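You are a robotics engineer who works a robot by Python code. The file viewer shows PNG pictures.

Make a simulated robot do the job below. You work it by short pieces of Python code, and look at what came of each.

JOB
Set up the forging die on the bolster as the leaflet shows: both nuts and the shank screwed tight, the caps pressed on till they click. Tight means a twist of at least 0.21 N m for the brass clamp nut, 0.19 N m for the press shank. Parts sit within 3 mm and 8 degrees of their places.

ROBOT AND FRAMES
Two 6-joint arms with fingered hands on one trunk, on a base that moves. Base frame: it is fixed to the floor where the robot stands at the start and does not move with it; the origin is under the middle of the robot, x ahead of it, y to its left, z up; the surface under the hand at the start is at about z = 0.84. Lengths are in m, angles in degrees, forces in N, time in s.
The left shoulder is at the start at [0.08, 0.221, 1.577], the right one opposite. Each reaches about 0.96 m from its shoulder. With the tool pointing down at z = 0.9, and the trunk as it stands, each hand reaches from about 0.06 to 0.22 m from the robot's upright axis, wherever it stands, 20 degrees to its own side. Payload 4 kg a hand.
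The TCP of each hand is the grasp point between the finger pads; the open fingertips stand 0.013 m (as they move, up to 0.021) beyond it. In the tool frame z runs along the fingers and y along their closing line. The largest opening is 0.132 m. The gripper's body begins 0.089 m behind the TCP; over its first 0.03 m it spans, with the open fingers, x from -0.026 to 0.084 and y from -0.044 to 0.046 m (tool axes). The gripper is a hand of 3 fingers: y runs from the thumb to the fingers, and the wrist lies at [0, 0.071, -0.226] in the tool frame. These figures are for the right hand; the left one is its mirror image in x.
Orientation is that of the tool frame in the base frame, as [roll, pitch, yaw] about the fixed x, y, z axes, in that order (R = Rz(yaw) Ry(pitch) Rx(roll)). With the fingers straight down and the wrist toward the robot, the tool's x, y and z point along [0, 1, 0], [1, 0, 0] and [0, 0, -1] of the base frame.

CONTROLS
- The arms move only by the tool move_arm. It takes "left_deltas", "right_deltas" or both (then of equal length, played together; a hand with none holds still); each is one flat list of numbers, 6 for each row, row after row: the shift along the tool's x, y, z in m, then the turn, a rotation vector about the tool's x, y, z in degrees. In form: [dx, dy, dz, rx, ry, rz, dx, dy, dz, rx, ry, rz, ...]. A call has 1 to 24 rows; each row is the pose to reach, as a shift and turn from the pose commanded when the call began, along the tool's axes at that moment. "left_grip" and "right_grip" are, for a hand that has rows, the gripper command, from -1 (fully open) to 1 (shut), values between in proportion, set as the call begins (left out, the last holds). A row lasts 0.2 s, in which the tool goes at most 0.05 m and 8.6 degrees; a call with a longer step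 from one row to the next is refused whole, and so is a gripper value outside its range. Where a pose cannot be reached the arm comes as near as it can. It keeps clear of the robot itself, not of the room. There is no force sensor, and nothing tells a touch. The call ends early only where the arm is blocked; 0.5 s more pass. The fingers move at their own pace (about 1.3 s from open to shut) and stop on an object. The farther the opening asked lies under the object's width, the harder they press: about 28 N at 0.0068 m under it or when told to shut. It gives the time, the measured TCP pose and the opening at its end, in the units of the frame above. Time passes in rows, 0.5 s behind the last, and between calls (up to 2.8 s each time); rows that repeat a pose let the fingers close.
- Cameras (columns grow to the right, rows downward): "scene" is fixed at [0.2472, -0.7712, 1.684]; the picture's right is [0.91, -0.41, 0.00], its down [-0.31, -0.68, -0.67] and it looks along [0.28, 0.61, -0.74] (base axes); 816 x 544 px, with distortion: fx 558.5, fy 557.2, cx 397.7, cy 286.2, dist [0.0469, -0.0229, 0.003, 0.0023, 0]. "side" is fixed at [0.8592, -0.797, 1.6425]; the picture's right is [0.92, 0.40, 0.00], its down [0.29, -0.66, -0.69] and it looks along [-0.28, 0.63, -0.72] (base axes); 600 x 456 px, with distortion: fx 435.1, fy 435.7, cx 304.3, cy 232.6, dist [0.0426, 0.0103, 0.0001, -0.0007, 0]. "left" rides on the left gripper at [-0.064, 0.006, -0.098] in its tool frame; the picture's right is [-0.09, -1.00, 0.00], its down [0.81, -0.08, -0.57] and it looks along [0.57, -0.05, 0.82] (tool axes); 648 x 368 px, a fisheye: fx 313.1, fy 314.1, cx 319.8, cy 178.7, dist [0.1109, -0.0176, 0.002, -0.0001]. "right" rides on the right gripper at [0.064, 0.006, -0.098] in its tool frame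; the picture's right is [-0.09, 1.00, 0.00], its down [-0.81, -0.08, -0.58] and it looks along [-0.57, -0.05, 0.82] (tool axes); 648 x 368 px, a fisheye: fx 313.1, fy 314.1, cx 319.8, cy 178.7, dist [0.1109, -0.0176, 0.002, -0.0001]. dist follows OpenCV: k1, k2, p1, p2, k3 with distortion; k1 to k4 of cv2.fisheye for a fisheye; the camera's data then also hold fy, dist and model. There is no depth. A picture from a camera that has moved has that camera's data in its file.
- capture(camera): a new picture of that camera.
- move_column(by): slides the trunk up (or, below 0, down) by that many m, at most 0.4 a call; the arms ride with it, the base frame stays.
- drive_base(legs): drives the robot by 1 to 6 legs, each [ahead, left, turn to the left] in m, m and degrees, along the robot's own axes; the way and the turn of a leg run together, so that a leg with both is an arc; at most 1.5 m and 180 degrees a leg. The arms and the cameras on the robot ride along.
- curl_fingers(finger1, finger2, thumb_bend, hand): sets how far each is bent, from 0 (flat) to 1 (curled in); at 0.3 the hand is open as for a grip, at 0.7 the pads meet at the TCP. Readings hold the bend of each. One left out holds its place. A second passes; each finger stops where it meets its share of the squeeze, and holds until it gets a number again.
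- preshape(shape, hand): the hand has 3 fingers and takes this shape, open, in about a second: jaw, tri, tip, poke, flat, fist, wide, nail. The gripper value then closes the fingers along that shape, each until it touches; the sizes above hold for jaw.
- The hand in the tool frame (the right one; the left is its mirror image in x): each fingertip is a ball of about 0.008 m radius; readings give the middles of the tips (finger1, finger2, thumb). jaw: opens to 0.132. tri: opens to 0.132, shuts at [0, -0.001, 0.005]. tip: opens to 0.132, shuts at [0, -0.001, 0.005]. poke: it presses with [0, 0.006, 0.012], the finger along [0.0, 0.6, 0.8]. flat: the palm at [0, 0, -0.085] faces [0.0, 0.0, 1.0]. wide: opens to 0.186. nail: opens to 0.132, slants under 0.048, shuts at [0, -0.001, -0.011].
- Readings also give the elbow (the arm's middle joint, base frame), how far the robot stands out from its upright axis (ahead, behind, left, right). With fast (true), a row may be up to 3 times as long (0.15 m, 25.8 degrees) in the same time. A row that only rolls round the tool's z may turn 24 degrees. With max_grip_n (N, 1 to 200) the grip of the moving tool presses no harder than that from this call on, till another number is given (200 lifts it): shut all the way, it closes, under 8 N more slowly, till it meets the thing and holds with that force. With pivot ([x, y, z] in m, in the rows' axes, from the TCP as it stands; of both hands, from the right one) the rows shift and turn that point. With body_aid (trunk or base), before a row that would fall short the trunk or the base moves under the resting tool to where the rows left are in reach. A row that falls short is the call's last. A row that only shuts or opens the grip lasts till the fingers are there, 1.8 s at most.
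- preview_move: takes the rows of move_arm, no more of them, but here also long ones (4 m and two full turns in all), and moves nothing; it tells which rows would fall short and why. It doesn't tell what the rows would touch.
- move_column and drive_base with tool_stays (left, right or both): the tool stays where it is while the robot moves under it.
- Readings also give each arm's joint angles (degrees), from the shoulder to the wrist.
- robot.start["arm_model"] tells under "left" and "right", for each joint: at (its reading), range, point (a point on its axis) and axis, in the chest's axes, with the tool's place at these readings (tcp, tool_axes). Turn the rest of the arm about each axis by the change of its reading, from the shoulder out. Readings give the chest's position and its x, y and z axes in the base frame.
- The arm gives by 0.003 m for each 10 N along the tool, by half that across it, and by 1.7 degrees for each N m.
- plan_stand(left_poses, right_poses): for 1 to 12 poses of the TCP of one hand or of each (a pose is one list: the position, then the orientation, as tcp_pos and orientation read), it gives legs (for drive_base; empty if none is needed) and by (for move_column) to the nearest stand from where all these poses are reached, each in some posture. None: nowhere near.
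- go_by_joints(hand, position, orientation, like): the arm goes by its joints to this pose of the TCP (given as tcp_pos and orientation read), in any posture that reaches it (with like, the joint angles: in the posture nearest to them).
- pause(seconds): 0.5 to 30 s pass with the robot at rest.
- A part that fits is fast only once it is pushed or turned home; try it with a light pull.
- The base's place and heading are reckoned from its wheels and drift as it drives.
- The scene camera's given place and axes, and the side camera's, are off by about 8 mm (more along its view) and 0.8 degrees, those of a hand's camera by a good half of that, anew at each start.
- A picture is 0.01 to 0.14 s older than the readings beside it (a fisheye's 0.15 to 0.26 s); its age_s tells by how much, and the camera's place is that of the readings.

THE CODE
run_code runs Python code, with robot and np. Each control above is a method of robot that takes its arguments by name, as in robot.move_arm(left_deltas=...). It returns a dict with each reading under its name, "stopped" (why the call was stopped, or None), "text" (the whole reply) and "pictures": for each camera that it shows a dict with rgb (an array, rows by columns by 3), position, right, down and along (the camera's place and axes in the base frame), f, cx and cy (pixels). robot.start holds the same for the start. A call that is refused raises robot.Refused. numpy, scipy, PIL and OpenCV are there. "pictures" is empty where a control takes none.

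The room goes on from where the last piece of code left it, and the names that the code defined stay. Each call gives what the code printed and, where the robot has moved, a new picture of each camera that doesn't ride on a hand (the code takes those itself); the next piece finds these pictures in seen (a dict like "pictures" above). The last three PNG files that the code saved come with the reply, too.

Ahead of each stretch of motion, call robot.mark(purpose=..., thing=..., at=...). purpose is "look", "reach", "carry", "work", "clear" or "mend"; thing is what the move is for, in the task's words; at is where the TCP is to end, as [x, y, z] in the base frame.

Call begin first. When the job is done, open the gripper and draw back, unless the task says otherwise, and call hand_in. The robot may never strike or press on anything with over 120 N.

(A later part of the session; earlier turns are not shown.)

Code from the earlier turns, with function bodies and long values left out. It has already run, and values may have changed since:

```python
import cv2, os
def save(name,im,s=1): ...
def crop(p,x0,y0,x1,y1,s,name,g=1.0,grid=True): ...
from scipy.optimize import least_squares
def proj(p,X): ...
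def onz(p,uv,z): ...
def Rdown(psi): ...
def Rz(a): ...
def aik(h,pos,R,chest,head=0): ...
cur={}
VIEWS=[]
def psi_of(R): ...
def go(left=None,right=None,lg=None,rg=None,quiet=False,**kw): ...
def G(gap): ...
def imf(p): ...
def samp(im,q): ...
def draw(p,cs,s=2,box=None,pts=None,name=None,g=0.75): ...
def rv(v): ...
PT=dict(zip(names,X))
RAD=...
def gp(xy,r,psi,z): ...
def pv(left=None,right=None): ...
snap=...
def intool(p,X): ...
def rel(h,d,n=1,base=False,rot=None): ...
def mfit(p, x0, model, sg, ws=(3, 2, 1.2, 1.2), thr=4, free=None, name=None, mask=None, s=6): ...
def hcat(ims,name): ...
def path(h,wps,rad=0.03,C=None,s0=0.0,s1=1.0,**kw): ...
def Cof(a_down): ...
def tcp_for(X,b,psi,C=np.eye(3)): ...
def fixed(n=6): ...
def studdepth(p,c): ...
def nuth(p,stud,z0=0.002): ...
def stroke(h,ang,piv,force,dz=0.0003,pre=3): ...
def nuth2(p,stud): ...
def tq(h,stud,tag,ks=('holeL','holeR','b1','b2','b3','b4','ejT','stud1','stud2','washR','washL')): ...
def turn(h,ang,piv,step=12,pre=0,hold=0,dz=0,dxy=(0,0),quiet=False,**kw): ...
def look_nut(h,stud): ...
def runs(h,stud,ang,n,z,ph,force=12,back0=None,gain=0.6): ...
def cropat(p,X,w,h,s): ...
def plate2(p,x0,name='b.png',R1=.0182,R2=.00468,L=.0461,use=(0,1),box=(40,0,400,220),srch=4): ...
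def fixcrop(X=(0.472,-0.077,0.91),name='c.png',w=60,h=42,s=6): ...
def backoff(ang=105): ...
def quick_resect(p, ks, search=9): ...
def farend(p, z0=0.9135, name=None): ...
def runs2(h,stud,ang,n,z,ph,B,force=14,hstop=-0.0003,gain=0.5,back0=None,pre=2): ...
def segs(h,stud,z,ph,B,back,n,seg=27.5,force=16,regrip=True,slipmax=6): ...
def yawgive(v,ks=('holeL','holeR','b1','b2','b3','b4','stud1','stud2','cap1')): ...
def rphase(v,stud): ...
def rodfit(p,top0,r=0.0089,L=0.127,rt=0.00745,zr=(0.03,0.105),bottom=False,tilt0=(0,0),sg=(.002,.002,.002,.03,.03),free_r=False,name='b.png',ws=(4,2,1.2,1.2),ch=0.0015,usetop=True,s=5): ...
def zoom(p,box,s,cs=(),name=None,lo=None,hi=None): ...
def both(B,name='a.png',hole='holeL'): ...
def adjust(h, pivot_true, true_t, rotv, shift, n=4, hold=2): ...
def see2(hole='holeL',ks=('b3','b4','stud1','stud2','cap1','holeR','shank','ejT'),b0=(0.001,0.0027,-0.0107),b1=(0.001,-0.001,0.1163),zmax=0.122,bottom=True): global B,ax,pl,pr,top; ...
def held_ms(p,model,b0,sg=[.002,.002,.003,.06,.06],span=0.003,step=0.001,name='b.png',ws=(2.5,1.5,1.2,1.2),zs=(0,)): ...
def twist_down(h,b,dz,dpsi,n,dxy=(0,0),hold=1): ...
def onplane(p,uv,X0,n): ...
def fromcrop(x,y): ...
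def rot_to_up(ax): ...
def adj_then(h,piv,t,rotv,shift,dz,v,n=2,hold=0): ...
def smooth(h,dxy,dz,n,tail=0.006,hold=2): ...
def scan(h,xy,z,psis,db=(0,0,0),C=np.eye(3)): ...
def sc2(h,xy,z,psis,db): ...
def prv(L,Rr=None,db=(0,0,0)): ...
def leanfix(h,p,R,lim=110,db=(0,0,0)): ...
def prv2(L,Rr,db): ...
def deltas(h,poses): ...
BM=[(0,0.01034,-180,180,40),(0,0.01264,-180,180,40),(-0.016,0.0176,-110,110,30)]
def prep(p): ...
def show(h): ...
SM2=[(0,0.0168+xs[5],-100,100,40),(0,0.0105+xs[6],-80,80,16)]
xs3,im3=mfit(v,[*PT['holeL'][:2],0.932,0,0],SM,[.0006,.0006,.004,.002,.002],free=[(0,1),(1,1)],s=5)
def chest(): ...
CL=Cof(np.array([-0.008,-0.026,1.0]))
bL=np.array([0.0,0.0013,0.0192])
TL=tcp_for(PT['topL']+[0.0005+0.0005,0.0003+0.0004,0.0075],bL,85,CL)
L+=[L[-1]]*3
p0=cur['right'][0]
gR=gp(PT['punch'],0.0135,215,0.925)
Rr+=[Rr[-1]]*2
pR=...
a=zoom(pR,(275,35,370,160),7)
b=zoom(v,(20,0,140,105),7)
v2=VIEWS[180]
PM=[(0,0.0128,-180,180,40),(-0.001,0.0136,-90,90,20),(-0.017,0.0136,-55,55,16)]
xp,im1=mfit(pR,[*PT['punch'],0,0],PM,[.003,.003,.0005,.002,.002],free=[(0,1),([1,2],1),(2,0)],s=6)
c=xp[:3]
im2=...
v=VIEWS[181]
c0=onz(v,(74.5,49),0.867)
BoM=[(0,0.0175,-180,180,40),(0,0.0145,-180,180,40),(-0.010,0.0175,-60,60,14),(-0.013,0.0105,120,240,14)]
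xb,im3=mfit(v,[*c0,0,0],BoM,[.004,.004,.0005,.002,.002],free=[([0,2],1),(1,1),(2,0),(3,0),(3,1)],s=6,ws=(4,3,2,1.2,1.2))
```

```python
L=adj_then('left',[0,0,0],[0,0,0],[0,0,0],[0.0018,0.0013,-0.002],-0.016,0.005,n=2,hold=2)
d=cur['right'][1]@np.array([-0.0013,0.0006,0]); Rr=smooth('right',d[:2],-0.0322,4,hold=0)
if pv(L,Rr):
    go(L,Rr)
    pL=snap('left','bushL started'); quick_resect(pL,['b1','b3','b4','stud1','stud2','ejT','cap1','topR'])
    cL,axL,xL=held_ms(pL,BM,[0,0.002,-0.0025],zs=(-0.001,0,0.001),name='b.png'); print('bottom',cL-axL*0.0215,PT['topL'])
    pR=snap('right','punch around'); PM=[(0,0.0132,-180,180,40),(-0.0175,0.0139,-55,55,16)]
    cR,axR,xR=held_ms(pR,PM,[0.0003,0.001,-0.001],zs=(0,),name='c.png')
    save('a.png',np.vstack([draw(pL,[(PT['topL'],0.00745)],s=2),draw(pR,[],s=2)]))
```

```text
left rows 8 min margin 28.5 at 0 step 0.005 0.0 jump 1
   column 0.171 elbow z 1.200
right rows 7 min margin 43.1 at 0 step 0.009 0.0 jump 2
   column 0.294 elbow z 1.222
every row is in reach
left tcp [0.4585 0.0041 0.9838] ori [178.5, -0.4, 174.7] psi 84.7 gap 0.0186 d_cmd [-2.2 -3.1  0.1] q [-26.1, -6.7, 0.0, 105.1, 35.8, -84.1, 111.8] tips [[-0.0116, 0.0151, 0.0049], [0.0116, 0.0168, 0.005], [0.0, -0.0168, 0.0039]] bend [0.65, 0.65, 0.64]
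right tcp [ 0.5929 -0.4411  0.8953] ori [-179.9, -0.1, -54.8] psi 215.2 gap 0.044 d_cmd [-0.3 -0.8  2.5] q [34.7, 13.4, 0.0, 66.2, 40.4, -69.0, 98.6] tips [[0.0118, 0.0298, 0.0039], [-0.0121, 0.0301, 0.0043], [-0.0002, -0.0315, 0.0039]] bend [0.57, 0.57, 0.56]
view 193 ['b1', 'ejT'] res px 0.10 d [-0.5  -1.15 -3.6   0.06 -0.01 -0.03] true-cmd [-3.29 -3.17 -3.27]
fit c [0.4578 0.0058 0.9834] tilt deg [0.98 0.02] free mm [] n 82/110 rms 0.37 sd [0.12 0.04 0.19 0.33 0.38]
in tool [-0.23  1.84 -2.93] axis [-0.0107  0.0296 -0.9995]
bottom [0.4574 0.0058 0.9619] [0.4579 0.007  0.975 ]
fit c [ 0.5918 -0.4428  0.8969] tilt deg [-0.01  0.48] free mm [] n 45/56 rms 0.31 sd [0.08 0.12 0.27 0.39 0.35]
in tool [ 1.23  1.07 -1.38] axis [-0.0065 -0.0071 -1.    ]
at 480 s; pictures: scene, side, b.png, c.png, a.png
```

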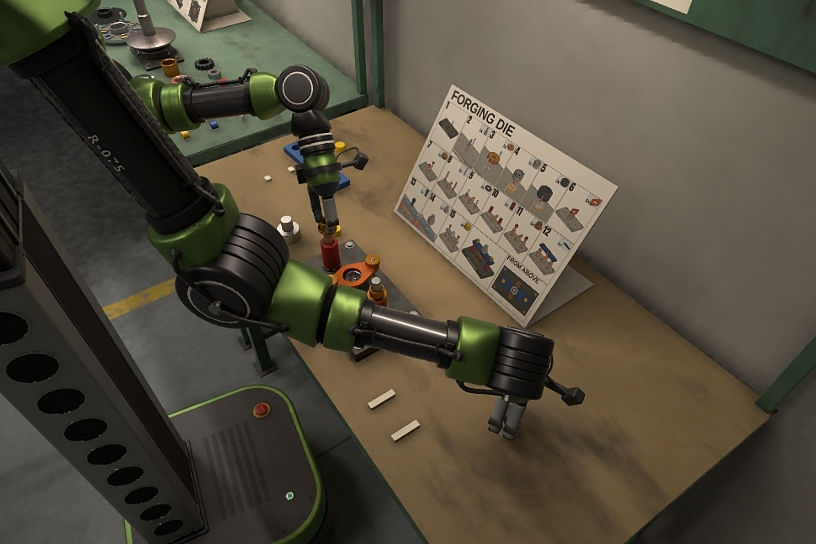

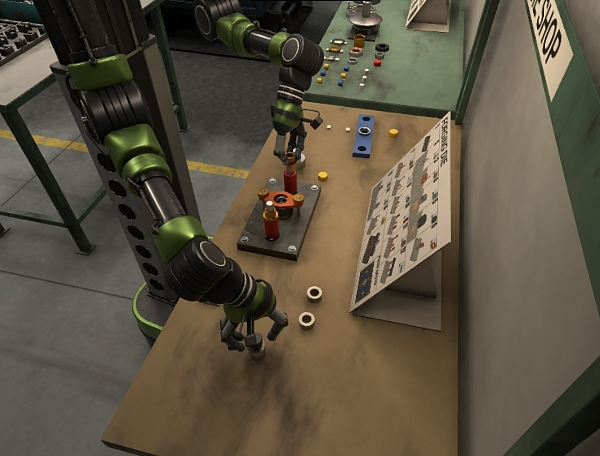

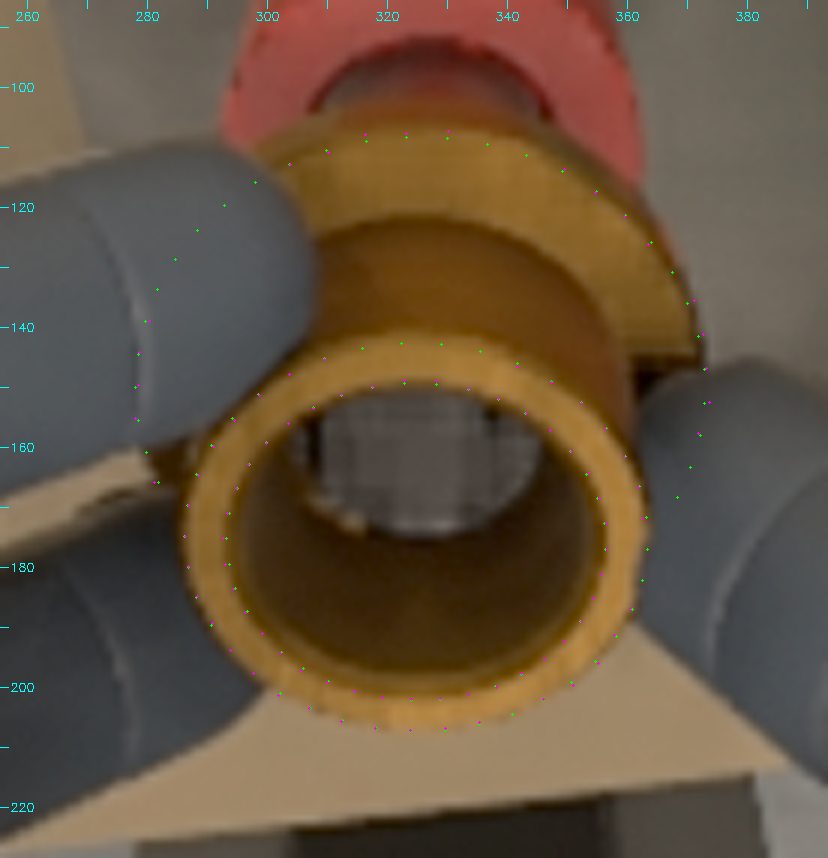

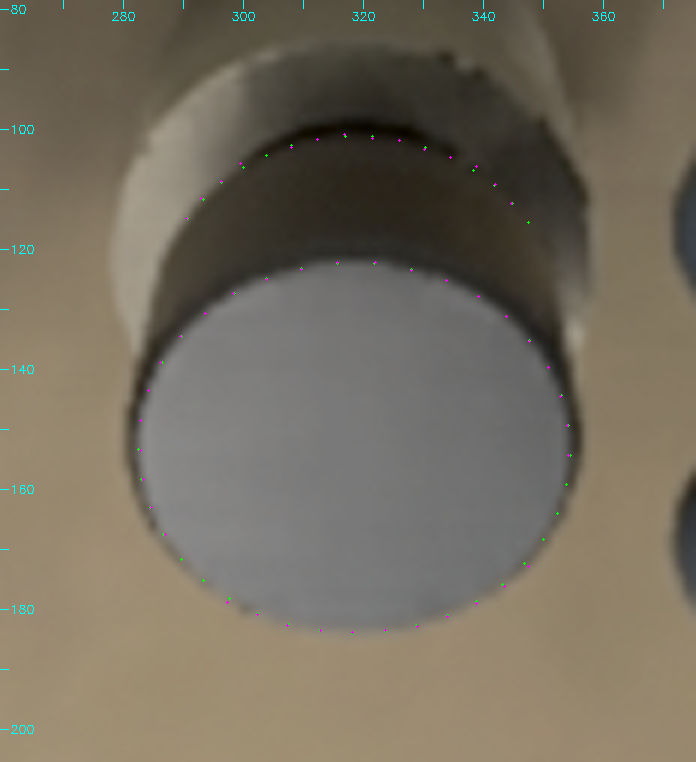

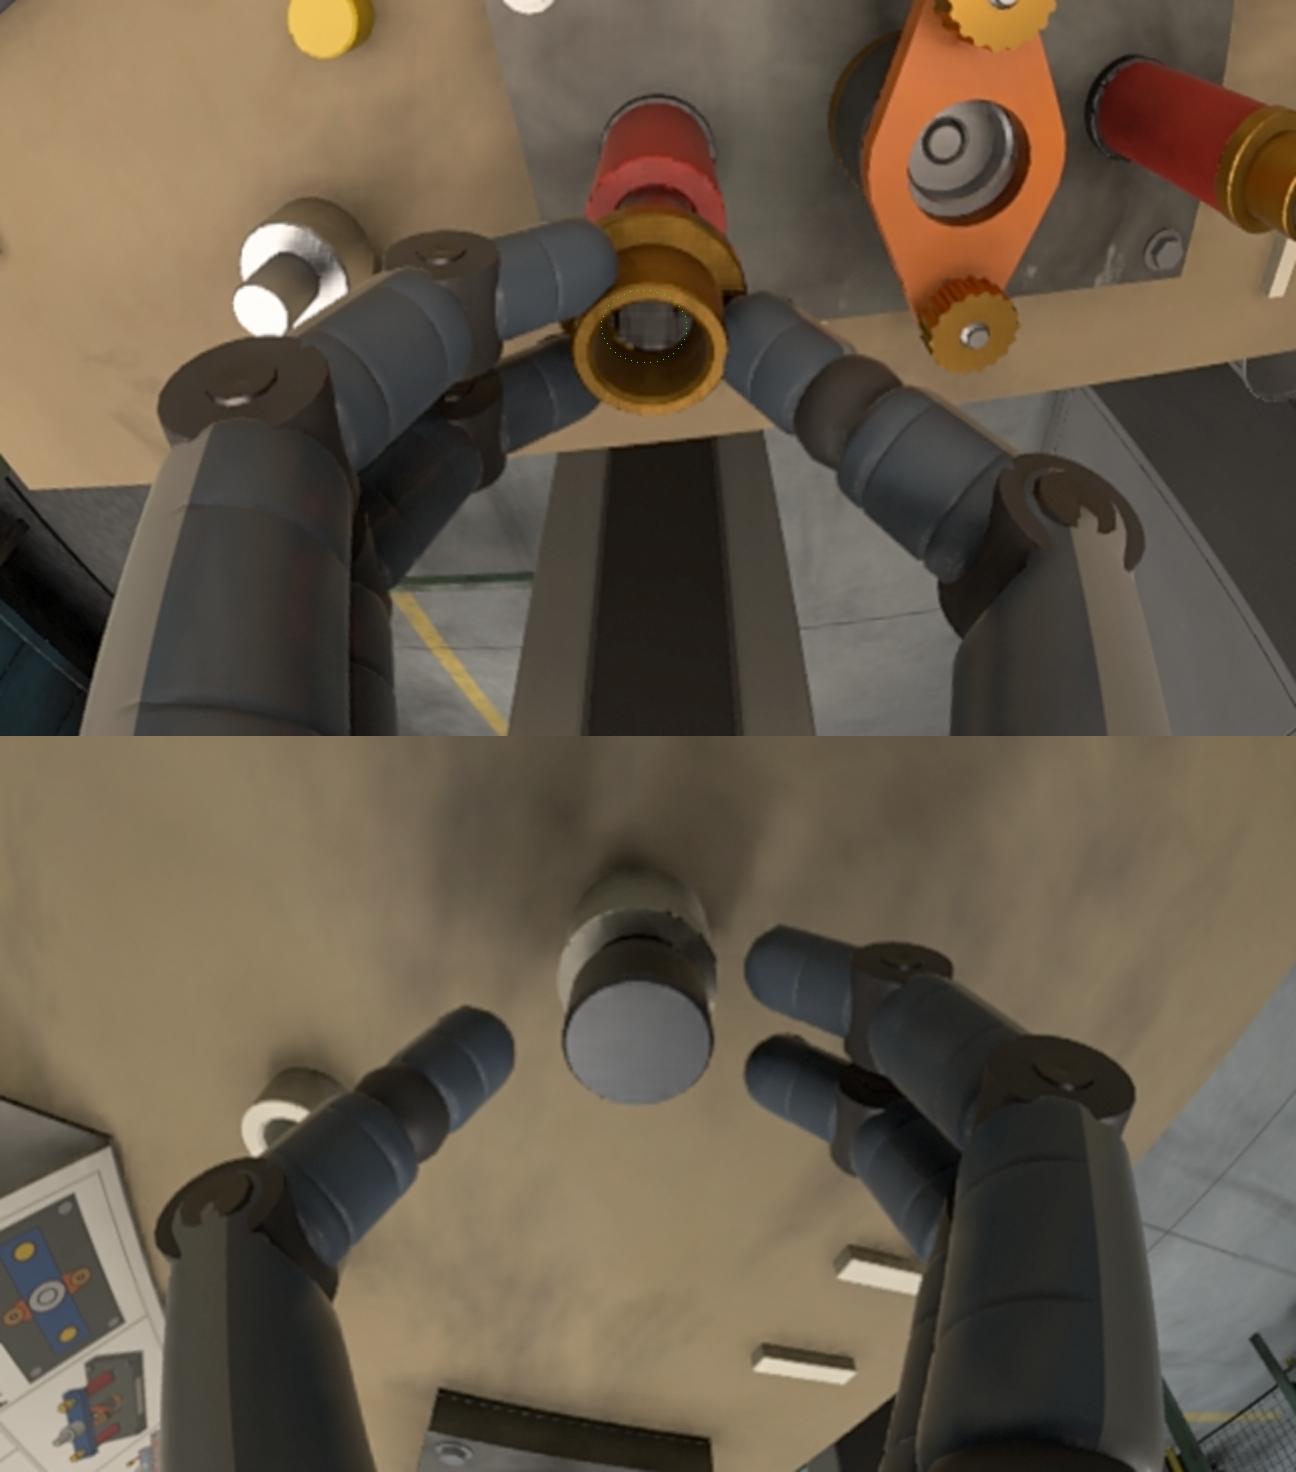

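```python
L=smooth('left',[0.0002,0.0003],-0.033,5,tail=0.005,hold=1)
d=cur['right'][1]@np.array([0.0004,0,0]); Rr=rel('right',[d[0],d[1],-0.0006],1,base=True)
if pv(L,Rr):
    go(L,Rr,rg=1,max_grip_n=10)
    pL=snap('left','bushL down'); quick_resect(pL,['b1','b3','b4','stud1','stud2','ejT','cap1','topR','shank'])
    cL,axL,xL=held_ms(pL,[(0,0.01264,-120,120,40),(-0.016,0.0176,-40,85,30)],[0,0.002,-0.0025],zs=(-0.001,0,0.001),name='b.png'); print('bottom',cL-axL*0.0215,PT['topL'])
    pR=snap('right','punch gripped')
    cR,axR,xR=held_ms(pR,PM,[0.0003,0.001,-0.001],zs=(0,),name=None)
    save('a.png',np.vstack([draw(pL,[(PT['topL'],0.00745)],s=2),draw(pR,[],s=2)]))
    fixcrop((0.4579,0.007,0.93),w=50,h=50,s=6)
```

```text
left rows 9 min margin 31.4 at 0 step 0.008 0.0 jump 1
   column 0.171 elbow z 1.200
right rows 1 min margin 47.0 at 0 step 0.001 0.0 jump 0
   column 0.302 elbow z 1.224
every row is in reach
left tcp [0.4586 0.0059 0.9521] ori [178.5, -0.4, 174.7] psi 84.7 gap 0.0186 d_cmd [-2.3 -1.6  1.4] q [-26.0, -6.6, 0.0, 99.7, 36.3, -79.8, 108.5] tips [[-0.0116, 0.0151, 0.0049], [0.0116, 0.0168, 0.005], [0.0, -0.0168, 0.0039]] bend [0.65, 0.65, 0.65]
right tcp [ 0.593  -0.4417  0.8938] ori [-179.9, -0.1, -54.8] psi 215.2 gap 0.0204 d_cmd [-0.4 -1.1  1.6] q [34.7, 13.5, 0.0, 65.8, 40.4, -68.8, 98.5] tips [[0.0111, 0.0193, 0.0048], [-0.012, 0.017, 0.0062], [0.0002, -0.0187, 0.0039]] bend [0.63, 0.64, 0.64]
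view 195 ['b1', 'ejT'] res px 0.09 d [-0.44 -2.13 -4.32  0.08 -0.02  0.02] true-cmd [-3.18 -3.71 -3.24]
fit c [0.4583 0.0054 0.9499] tilt deg [ 1.24 -0.97] free mm [] n 40/70 rms 0.46 sd [0.15 0.05 0.3  0.32 0.42]
in tool [-0.42  1.67 -2.47] axis [-0.0168  0.0127 -0.9998]
bottom [0.4578 0.0057 0.9284] [0.4579 0.007  0.975 ]
fit c [ 0.5916 -0.4434  0.8975] tilt deg [-1.54 -0.48] free mm [] n 46/56 rms 0.30 sd [0.07 0.11 0.23 0.37 0.38]
in tool [ 1.13  1.83 -3.61] axis [-0.0079  0.0245 -0.9997]
at 483 s; pictures: scene, side, b.png, a.png, c.png
```

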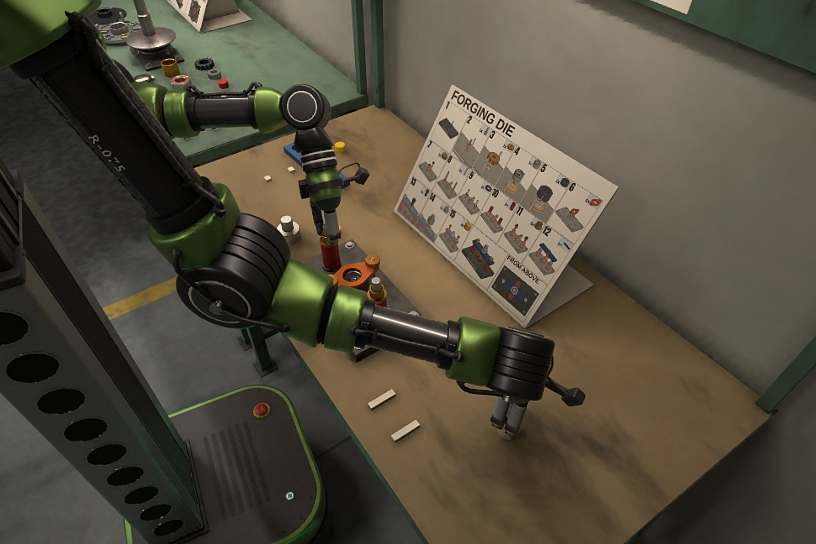

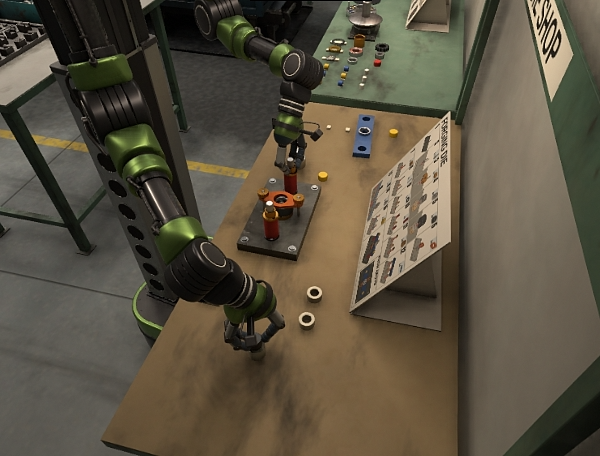

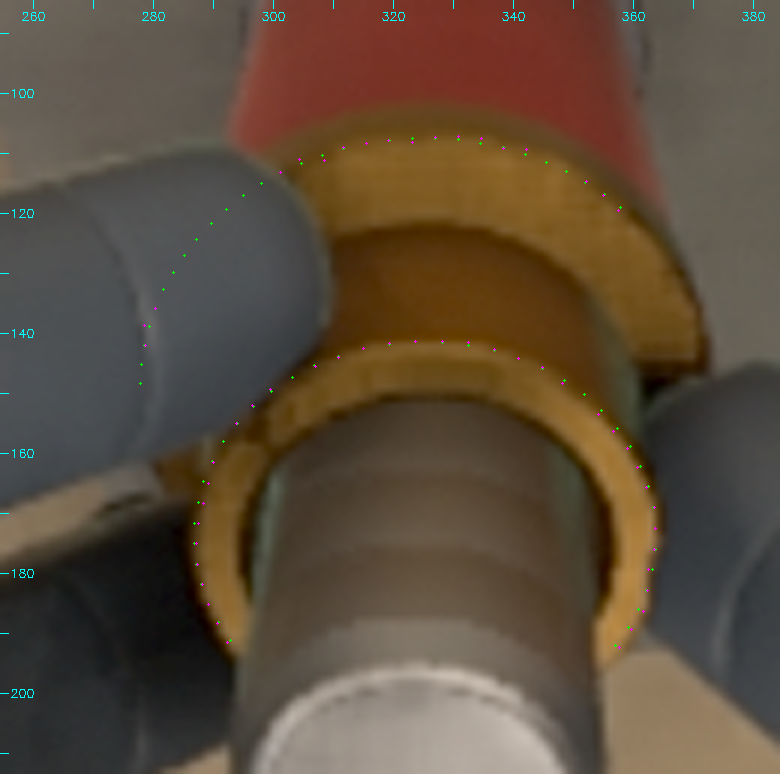

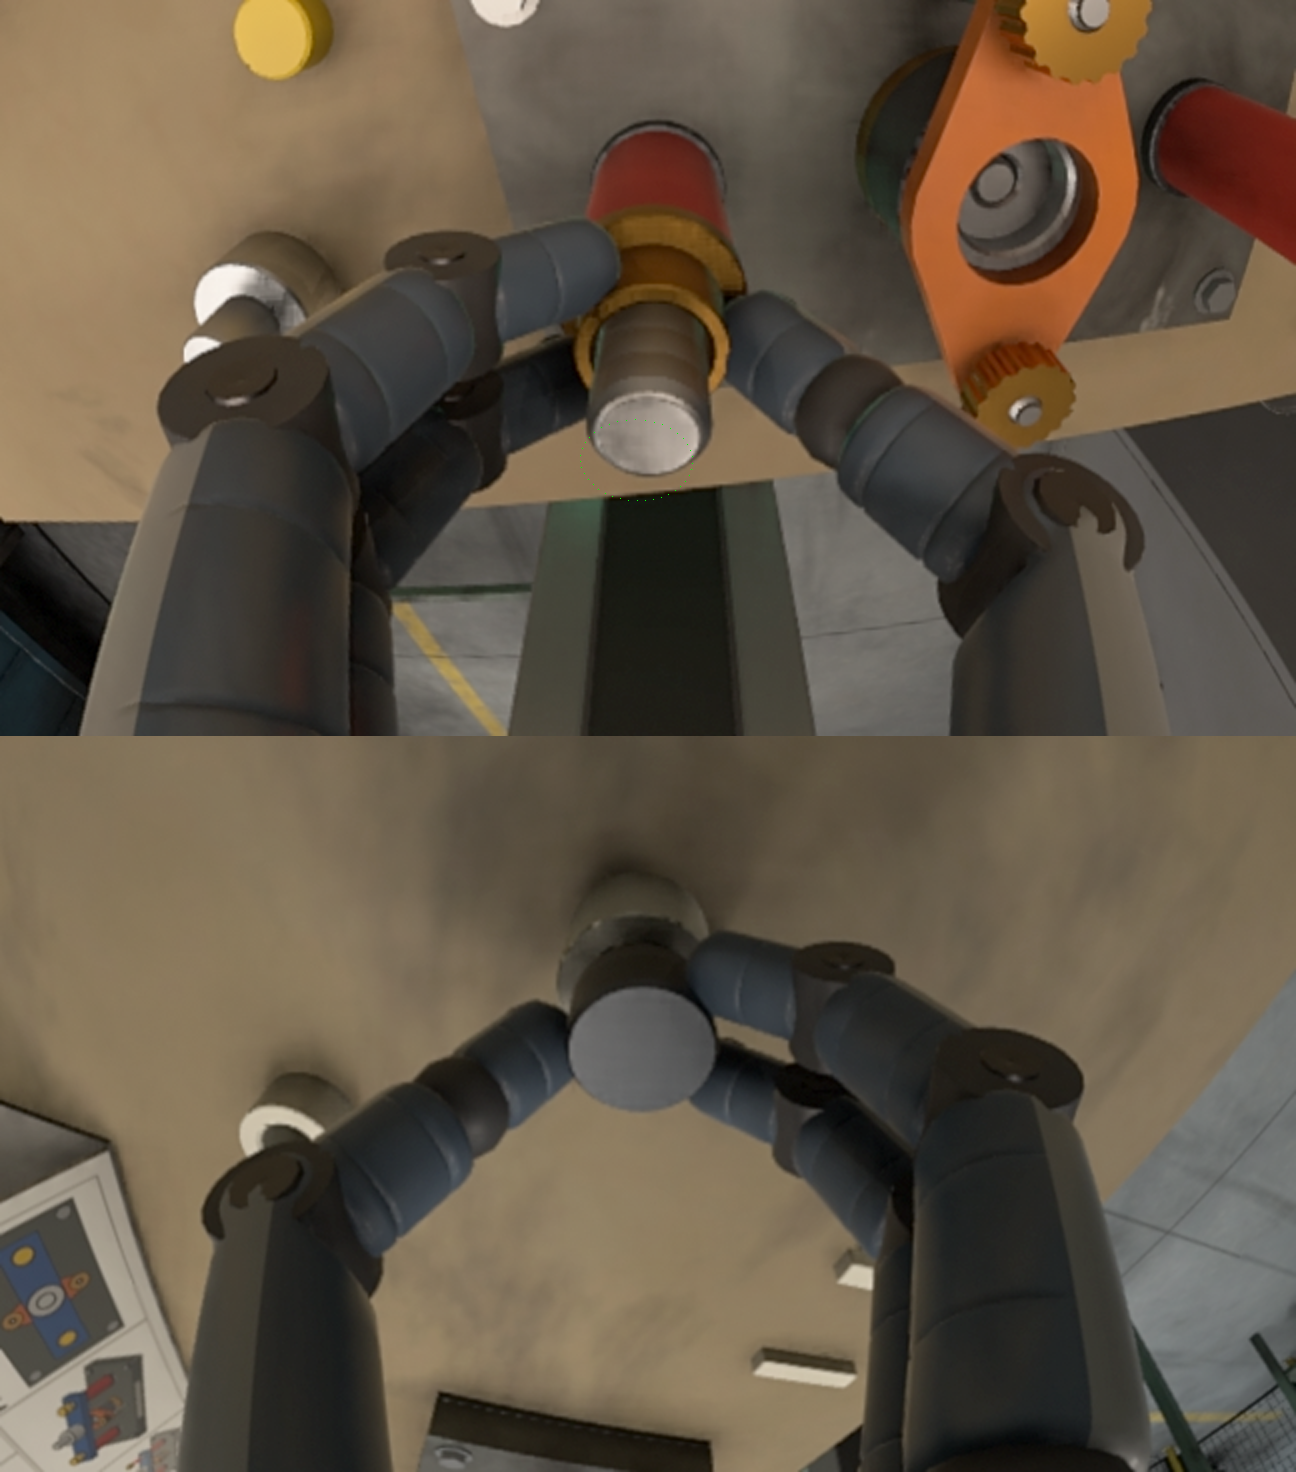

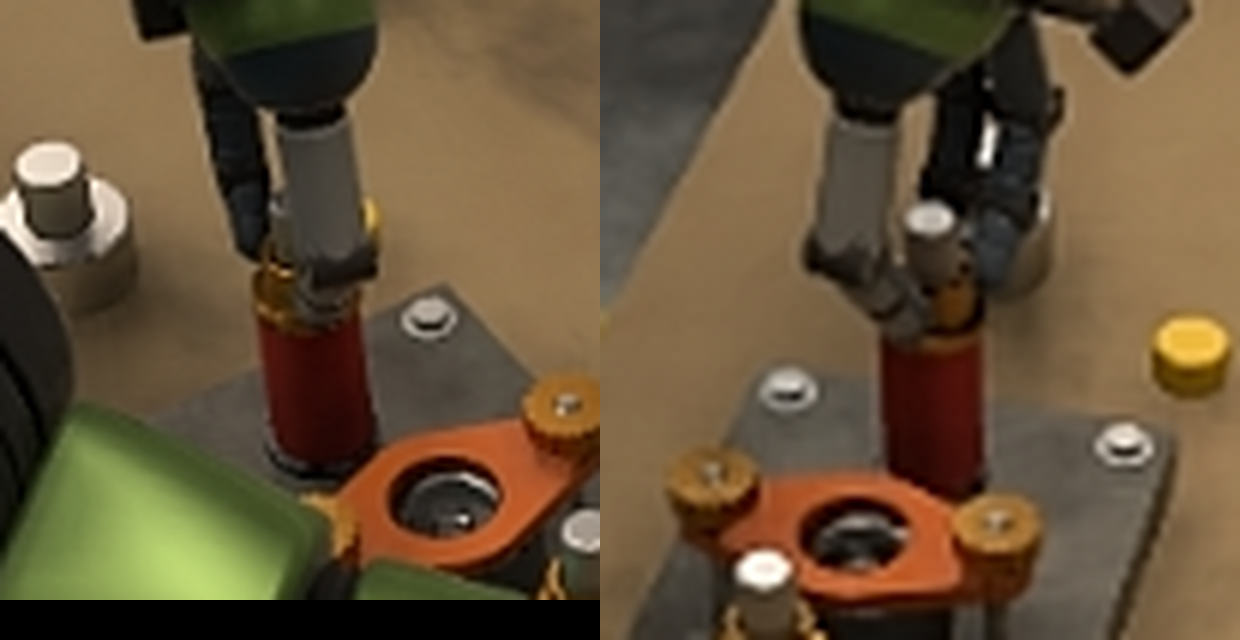

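```python
v=VIEWS[181]
pc=np.array([0.5472,0.369,0.857]); 
def plate_pts(c,ang,L_=0.107,W_=0.024,z=0.0,R=None):
    R=Rz(ang) if R is None else R
    t=np.linspace(-1,1,45); s=np.linspace(-1,1,11)
    P_=np.vstack([np.c_[t*L_,0*t+W_,0*t+z],np.c_[t*L_,0*t-W_,0*t+z],np.c_[0*s+L_,s*W_,0*s+z],np.c_[0*s-L_,s*W_,0*s+z]])
    return c+P_@R.T
u=np.array([np.cos(np.radians(104.5)),np.sin(np.radians(104.5)),0]); n_=np.array([u[1],-u[0],0])
for uv in [(317,20.5),(200,56),(100,97),(10,140)]:
    X=onz(v,uv,0.857); print(np.round(X,4),'along %.1f across %.1f'%((X-pc)@u*1000,(X-pc)@n_*1000))
for uv in [(95,138),(110,133),(120,151),(104,155)]:
    X=onz(v,uv,0.849); print('blk',np.round(X,4),'along %.1f across %.1f'%((X-pc)@u*1000,(X-pc)@n_*1000))
S,D=fixed()
a=draw(v,[plate_pts(pc,104.5),(pc+u*0.0849,0.0134),(pc-u*0.0849,0.0134)],s=2,box=(0,0,400,200))
q=proj(D,pc[None])[0].astype(int); b=draw(D,[plate_pts(pc,104.5),(pc+u*0.0849,0.0134),(pc-u*0.0849,0.0134)],s=8,box=(q[0]-45,q[1]-35,q[0]+45,q[1]+35))
hcat([a,b],'a.png')
```

```text
[0.5486 0.2561 0.857 ] along -109.6 across -26.9
[0.5354 0.3093 0.857 ] along -54.8 across -26.3
[0.5199 0.3693 0.857 ] along 7.1 across -26.4
[0.4994 0.4552 0.857 ] along 95.4 across -24.7
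blk [0.4925 0.3894 0.849 ] along 33.5 across -47.9
blk [0.4951 0.3771 0.849 ] along 20.9 across -48.4
blk [0.4829 0.3746 0.849 ] along 21.5 across -60.8
blk [0.4806 0.3875 0.849 ] along 34.6 across -59.8
at 483 s; pictures: a.png
```

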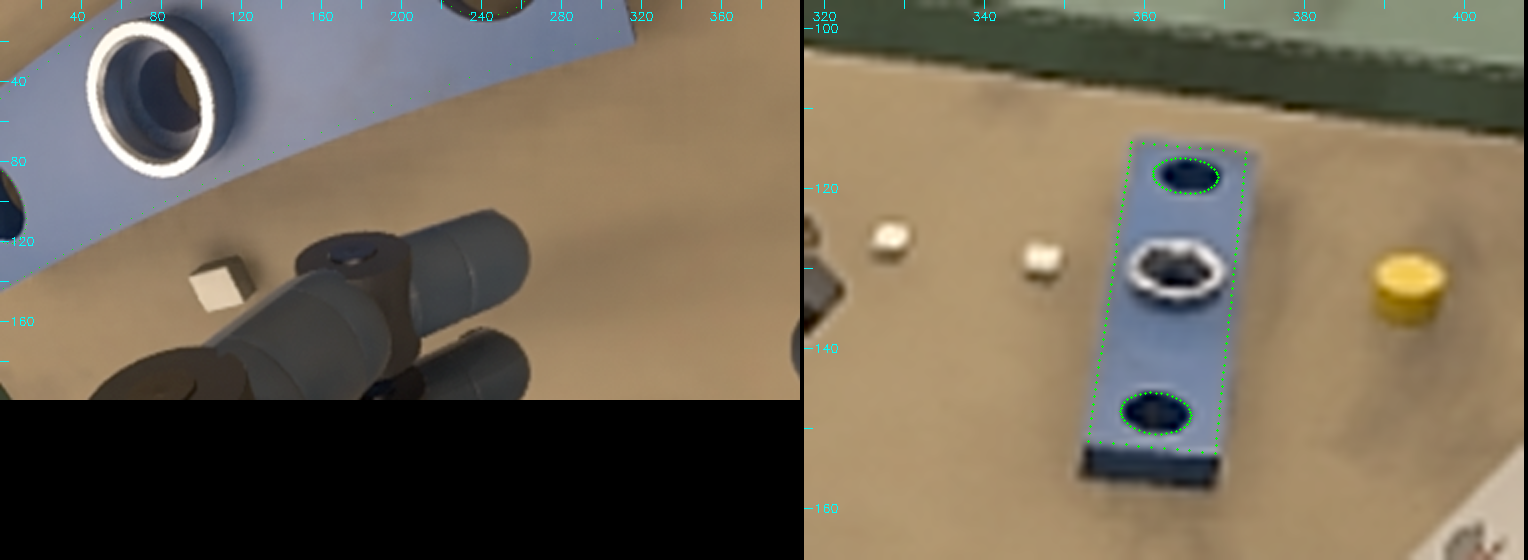

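```python
def qs(h,ps):
    c_,hd=chest()
    for p,R in ps:
        q=aik(h,p,R,c_,hd); print('  ',np.round(p,3),'psi %.0f'%psi_of(R),'lean %.1f'%np.degrees(np.arccos(min(1,-R[2,2]))),None if q is None else np.round(q,0))
PSI=14.3
p0=cur['left'][0]
L=[cur['left']]*2+path('left',[(p0[0],p0[1],1.01,85),(0.50,0.17,0.985,92),(0.545,0.33,0.90,70),(0.5487,0.3705,0.884,PSI)],rad=[0.02,0.08,0.05],vs=0.043)
qs('left',L); pv(L)
qs('left',[(np.array([0.5487,0.3705,z]),Rdown(PSI)) for z in (0.856,0.87,0.884,0.89)])
```

```text
[0.461 0.008 0.951] psi 85 lean 1.6 [-26.  -5.   0.  98.  37. -80. 108.]
   [0.461 0.008 0.951] psi 85 lean 1.6 [-26.  -5.   0.  98.  37. -80. 108.]
   [0.461 0.008 0.968] psi 85 lean 1.5 [-26.  -6.   0. 101.  36. -82. 110.]
   [0.461 0.008 0.996] psi 85 lean 1.4 [-25.  -6.   0. 106.  36. -86. 113.]
   [0.469 0.039 1.005] psi 86 lean 1.3 [-20.  -6.   0. 108.  37. -89. 110.]
   [0.478 0.079 0.999] psi 88 lean 1.2 [-13.  -7.   0. 108.  38. -92. 105.]
   [0.488 0.119 0.992] psi 89 lean 1.1 [ -6.  -7.   0. 107.  39. -94. 100.]
   [0.498 0.158 0.982] psi 89 lean 1.0 [  1.  -6.   0. 104.  39. -97.  94.]
   [0.507 0.195 0.969] psi 87 lean 0.9 [   7.   -4.    0.   99.   39. -100.   86.]
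   [0.517 0.232 0.952] psi 83 lean 0.8 [  12.   -1.    0.   93.   38. -104.   77.]
   [0.527 0.267 0.933] psi 79 lean 0.7 [  16.    3.    0.   85.   36. -106.   67.]
   [0.537 0.303 0.915] psi 73 lean 0.5 [  20.    8.    0.   76.   32. -108.   57.]
   [0.543 0.327 0.902] psi 65 lean 0.4 [  22.   12.    0.   69.   28. -110.   46.]
   [0.546 0.338 0.897] psi 58 lean 0.4 [  22.   15.    0.   64.   23. -112.   37.]
   [0.546 0.345 0.894] psi 50 lean 0.3 [  22.   17.    0.   61.   19. -113.   30.]
   [0.547 0.35  0.892] psi 42 lean 0.2 [  22.   18.    0.   59.   14. -114.   22.]
   [0.547 0.356 0.89 ] psi 34 lean 0.2 [  21.   19.    0.   57.    9. -115.   14.]
   [0.548 0.361 0.888] psi 27 lean 0.1 [  21.   20.    0.   55.    4. -115.    7.]
   [0.548 0.365 0.886] psi 22 lean 0.1 [  20.   21.    0.   54.    1. -114.    1.]
   [0.548 0.368 0.885] psi 18 lean 0.0 [  20.   21.    0.   53.   -2. -114.   -3.]
   [0.549 0.37  0.884] psi 15 lean 0.0 [  20.   21.    0.   52.   -3. -114.   -5.]
   [0.549 0.37  0.884] psi 14 lean 0.0 [  20.   21.    0.   52.   -4. -114.   -6.]
left rows 22 min margin 0.2 at 16 step 0.041 7.9 jump 11
   column 0.165 elbow z 1.200
every row is in reach
   [0.549 0.37  0.856] psi 14 lean 0.0 [  20.   25.    0.   42.   -4. -106.   -5.]
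   [0.549 0.37  0.87 ] psi 14 lean 0.0 [  20.   23.    0.   47.   -4. -110.   -6.]
   [0.549 0.37  0.884] psi 14 lean 0.0 [  20.   21.    0.   52.   -4. -114.   -6.]
   [0.549 0.37  0.89 ] psi 14 lean 0.0 [  20.   21.    0.   54.   -4. -115.   -6.]
at 483 s; pictures: scene, side
```

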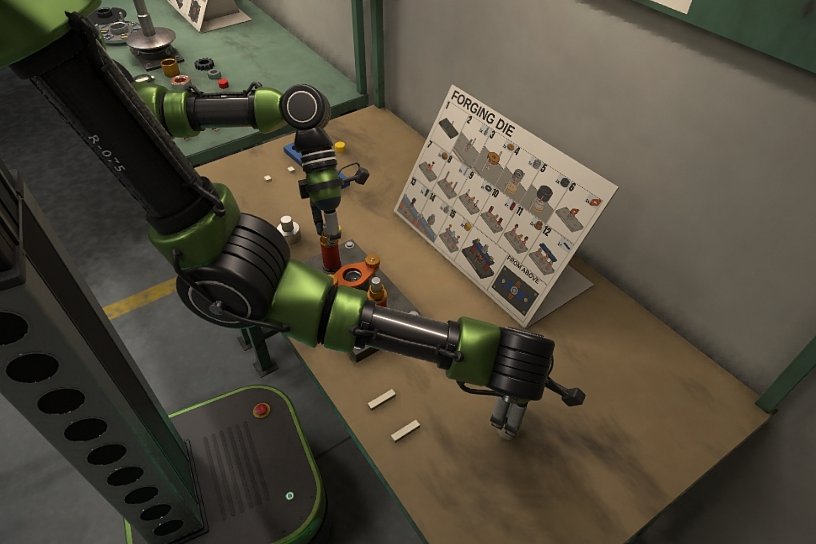

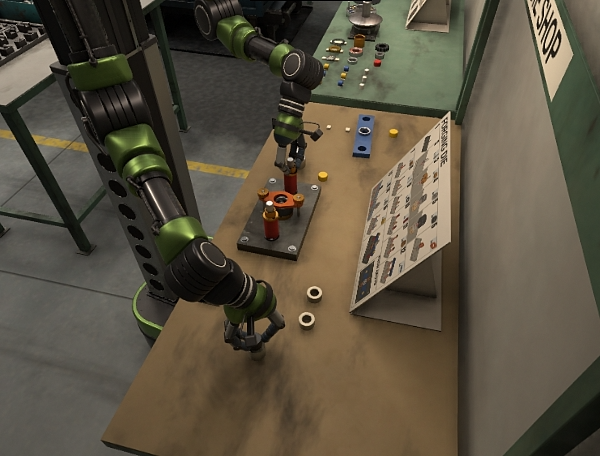

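```python
L=[cur['left']]*2+path('left',[(p0[0],p0[1],1.012,85),(0.50,0.17,0.985,92),(0.55,0.335,0.895,72),(0.555,0.366,0.880,42),(0.5485,0.3703,0.875,PSI)],rad=[0.02,0.08,0.04,0.04],vs=0.044,s1=0.5); L+=[L[-1]]*2
print(len(L)); qs('left',L[-14:])
if pv(L):
    robot.mark(purpose='reach',thing='the blue plate',at=[0.547,0.369,0.856])
    go(L,lg=G(0.074))
    pL=snap('left','plate hover',6)
    draw(pL,[plate_pts(pc,104.3,0.11,0.0265),(pc+u*0.0849,0.0134),(pc+[0,0,0.01],0.0186),(PT['cap2'],0.0134)],s=2,name='a.png')
    fixcrop((0.472,-0.077,0.92),w=90,h=70,s=4)
```

```text
24
   [0.532 0.276 0.927] psi 79 lean 0.0 [  18.    5.    0.   83.   36. -106.   66.]
   [0.543 0.313 0.907] psi 74 lean 0.0 [  21.   10.    0.   73.   32. -107.   56.]
   [0.55  0.338 0.894] psi 66 lean 0.0 [  23.   15.    0.   64.   27. -108.   45.]
   [0.552 0.349 0.888] psi 58 lean 0.0 [  23.   17.    0.   59.   23. -109.   36.]
   [0.553 0.357 0.884] psi 50 lean 0.0 [  23.   20.    0.   55.   18. -111.   28.]
   [0.554 0.363 0.881] psi 42 lean 0.0 [  23.   21.    0.   52.   13. -111.   20.]
   [0.553 0.367 0.879] psi 34 lean 0.0 [  22.   22.    0.   50.    8. -111.   12.]
   [0.552 0.368 0.877] psi 27 lean 0.0 [  21.   23.    0.   49.    4. -112.    6.]
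   [0.55  0.369 0.876] psi 22 lean 0.0 [  21.   23.    0.   49.    1. -112.    1.]
   [0.549 0.37  0.876] psi 18 lean 0.0 [  20.   22.    0.   49.   -2. -112.   -3.]
   [0.549 0.37  0.875] psi 15 lean 0.0 [  20.   22.    0.   49.   -3. -111.   -5.]
   [0.548 0.37  0.875] psi 14 lean 0.0 [  20.   22.    0.   49.   -4. -111.   -6.]
   [0.548 0.37  0.875] psi 14 lean 0.0 [  20.   22.    0.   49.   -4. -111.   -6.]
   [0.548 0.37  0.875] psi 14 lean 0.0 [  20.   22.    0.   49.   -4. -111.   -6.]
left rows 24 min margin 3.3 at 18 step 0.043 8.0 jump 11
   column 0.165 elbow z 1.200
every row is in reach
left tcp [0.5484 0.3691 0.8744] ori [-179.9, 0.4, 104.2] psi 14.2 gap 0.0739 d_cmd [-0.1 -1.2 -0.6] q [20.4, 20.6, 0.0, 52.2, -4.1, -112.5, -6.6] tips [[-0.0114, 0.0449, 0.0049], [0.0119, 0.0451, 0.0054], [-0.0004, -0.0463, 0.004]] bend [0.48, 0.48, 0.48]
at 489 s; pictures: scene, side, a.png, c.png
```

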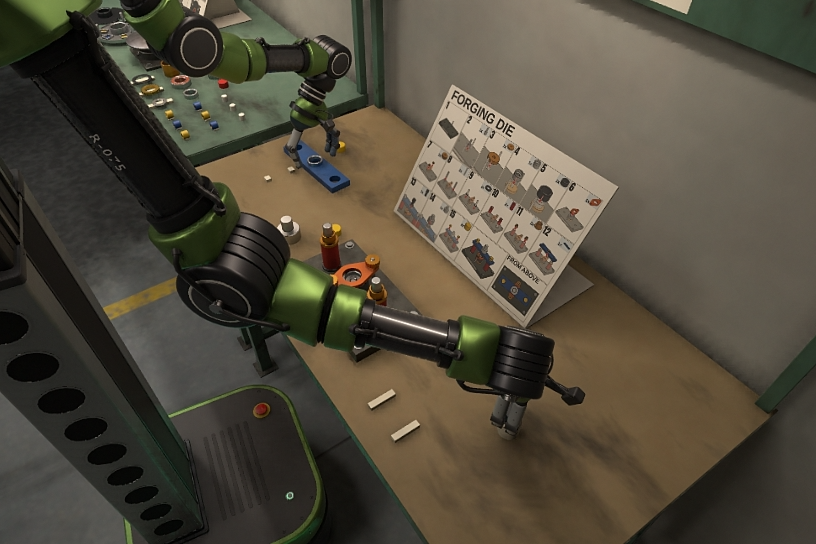

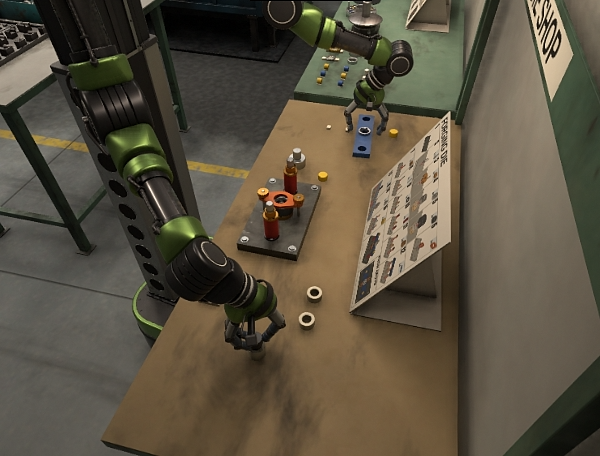

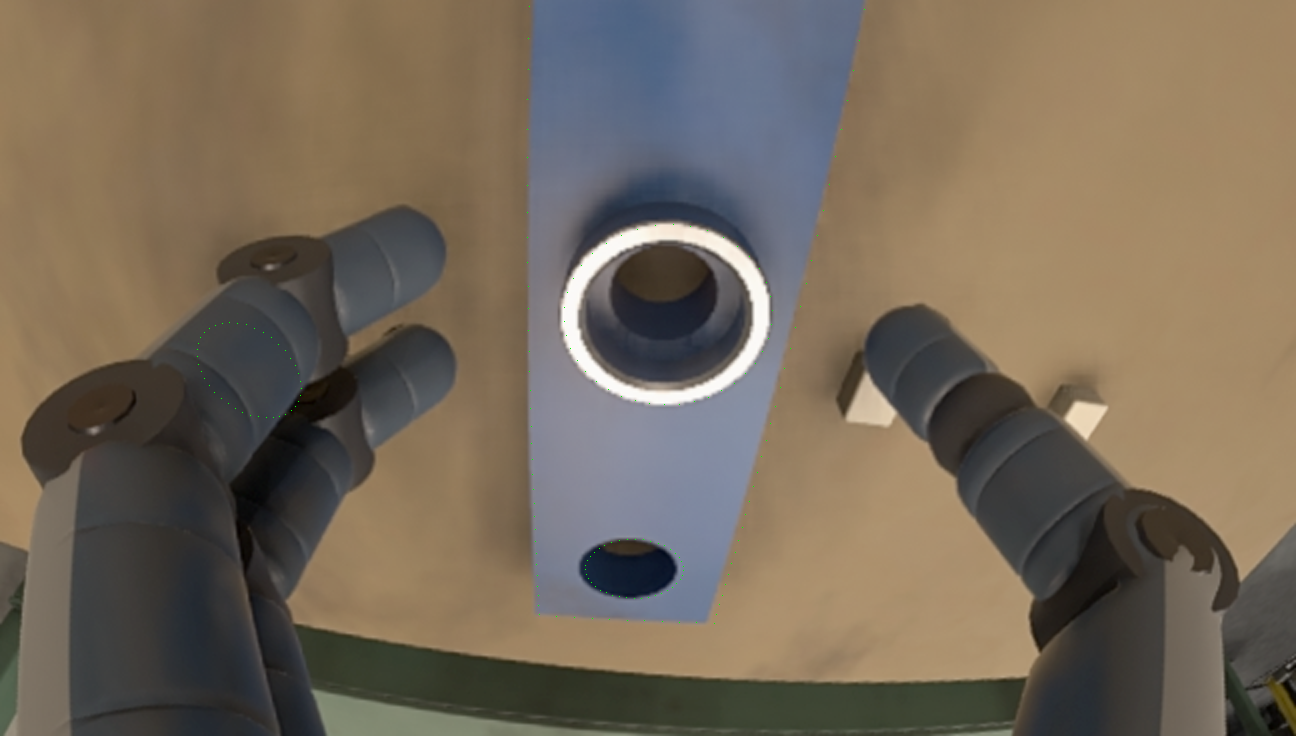

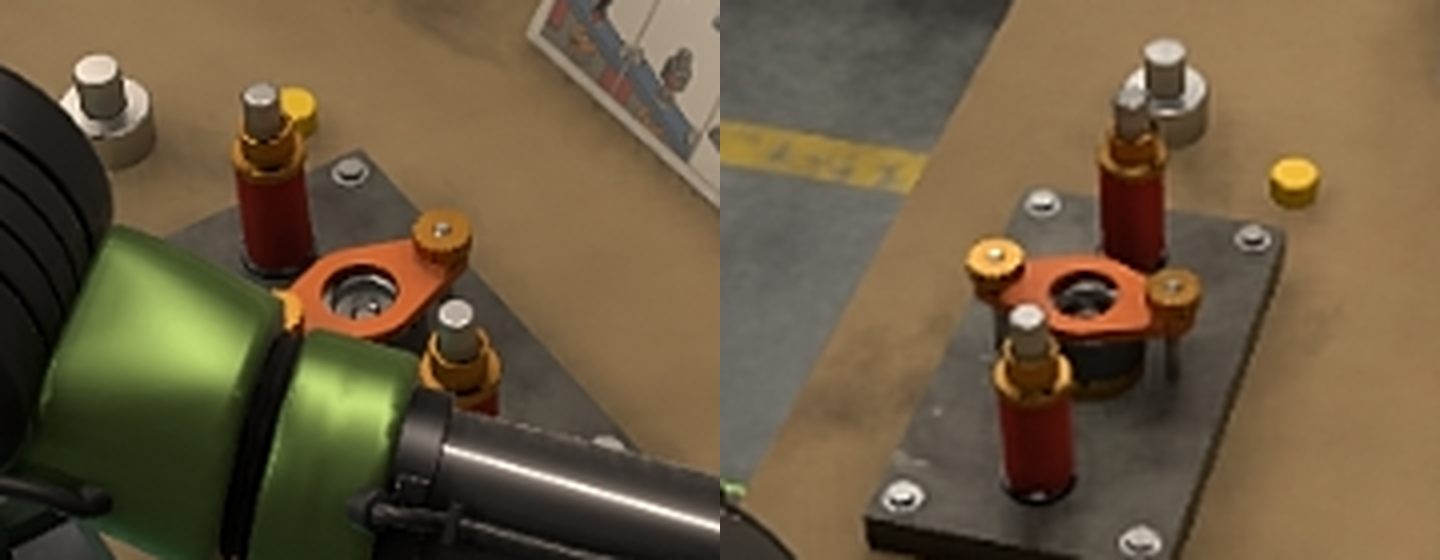

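```python
PP=dict(W=0.026,L=0.1095,hd=0.0849,hr=0.0134,bo=0.0186,bi=0.0155,bh=0.010)
def pmodel(P):
    # plate frame: x along the plate (toward the far end seen), z up, origin top centre. returns points and tangents
    X=[];T_=[]
    for sg in (1,-1):
        t=np.r_[np.linspace(-0.058,-0.024,12),np.linspace(0.02,0.10,22)]; X.append(np.c_[t,0*t+sg*P['W'],0*t]); T_.append(np.tile([1,0,0],(len(t),1)))
    s=np.linspace(-0.021,0.021,12); X.append(np.c_[0*s+P['L'],s,0*s]); T_.append(np.tile([0,1,0],(12,1)))
    for cx_,z,r,n in ((P['hd'],0,P['hr'],30),(0,P['bh'],P['bo'],40),(0,P['bh'],P['bi'],40)):
        a=np.linspace(0,2*np.pi,n,endpoint=False); X.append(np.c_[cx_+r*np.cos(a),r*np.sin(a),0*a+z]); T_.append(np.c_[-np.sin(a),np.cos(a),0*a])
    return np.vstack(X),np.vstack(T_)
def pfit(p,c0,R0,sg=(.003,.003,.002,.02,.02,.02),free=(),ws=(4,2,1.2,1.2),name=None,s=3):
    im=imf(p); x=np.zeros(6+len(free)); sg=np.r_[sg,[0.002]*len(free)]
    def pts(x):
        P=dict(PP)
        for k,v in zip(free,x[6:]): P[k]+=v
        X,T_=pmodel(P); R=R0@rv(x[3:6]); Xw=c0+x[:3]+X@R.T; q=proj(p,Xw); t=proj(p,Xw+1e-4*T_@R.T)-q; N=np.c_[t[:,1],-t[:,0]]
        return q,N/np.linalg.norm(N,axis=1)[:,None]
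    for w in ws:
        q,N=pts(x); ss=np.arange(-w,w+.01,0.1); Q=q[:,None]+ss[None,:,None]*N[:,None]
        g=np.linalg.norm(samp(im,Q+0.7*N[:,None])-samp(im,Q-0.7*N[:,None]),axis=-1); mx=g.max(1); k=g.argmax(1)
        ok=(k>0)&(k<len(ss)-1)&(mx>4)&(q[:,1]>2)&(q[:,1]<365)
        wt=np.maximum(g-0.75*mx[:,None],0); e=q+((wt*ss).sum(1)/np.maximum(wt.sum(1),1e-9))[:,None]*N
        f=lambda y:np.r_[((pts(y)[0]-e)*N).sum(1)[ok]/0.4,y/sg]
        sol=least_squares(f,x,x_scale=sg,loss='soft_l1',f_scale=1.5); x=sol.x
    rr=f(x)[:ok.sum()]*0.4; J=sol.jac; sd=np.sqrt(np.diag(np.linalg.pinv(J.T@J))); c=c0+x[:3]; R=R0@rv(x[3:6])
    print('plate c',c,'axis %.2f'%np.degrees(np.arctan2(R[1,0],R[0,0])),'far end up %.2f deg, left side up %.2f deg'%(np.degrees(R[2,0]),np.degrees(R[2,1])),'n %d/%d rms %.2f'%(ok.sum(),len(q),np.sqrt(np.mean(np.minimum(rr**2,1)))),'sd',np.round(np.r_[sd[:3]*1000,np.degrees(sd[3:6])],2),{k:round((PP[k]+v)*1000,2) for k,v in zip(free,x[6:])})
    Rt=p['Rt'].T@R; print('  in tool',np.round(intool(p,c)*1000,2),'x',np.round(Rt[:,0],4),'z',np.round(Rt[:,2],4))
    if name:
        q=pts(x)[0]; lo=np.maximum(q.min(0)-25,0).astype(int); hi=np.minimum(q.max(0)+25,[648,368]).astype(int); img=crop(p,lo[0],lo[1],hi[0],hi[1],s,None,0.75)
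        for P_,col in ((q,(0,255,0)),(e[ok],(255,0,255))):
            for a_ in (P_-lo+.5)*s-.5: cv2.circle(img,(int(round(a_[0])),int(round(a_[1]))),1,col,-1)
        save(name,img)
    return c,R,{k:PP[k]+v for k,v in zip(free,x[6:])}
c_,R_,fr=pfit(pL,pc,Rz(104.3),sg=(.003,.003,.002,.003,.003,.02),free=('W','L','hr','bo','bi','bh'),name='b.png')
print(pL['t'],cur['left'][0])
```

```text
plate c [0.5477 0.3691 0.857 ] axis 103.63 far end up 0.00 deg, left side up -0.06 deg n 186/190 rms 0.16 sd [0.16 0.41 0.39 0.13 0.08 0.02] {'W': np.float64(26.07), 'L': np.float64(109.87), 'hr': np.float64(13.35), 'bo': np.float64(18.68), 'bi': np.float64(15.62), 'bh': np.float64(9.76)}
  in tool [-0.31 -1.   17.63] x [ 0.9999  0.0084 -0.0067] z [-0.0066 -0.0012 -1.    ]
[0.5485 0.3698 0.8746] [0.5485 0.3703 0.875 ]
at 489 s; pictures: b.png
```

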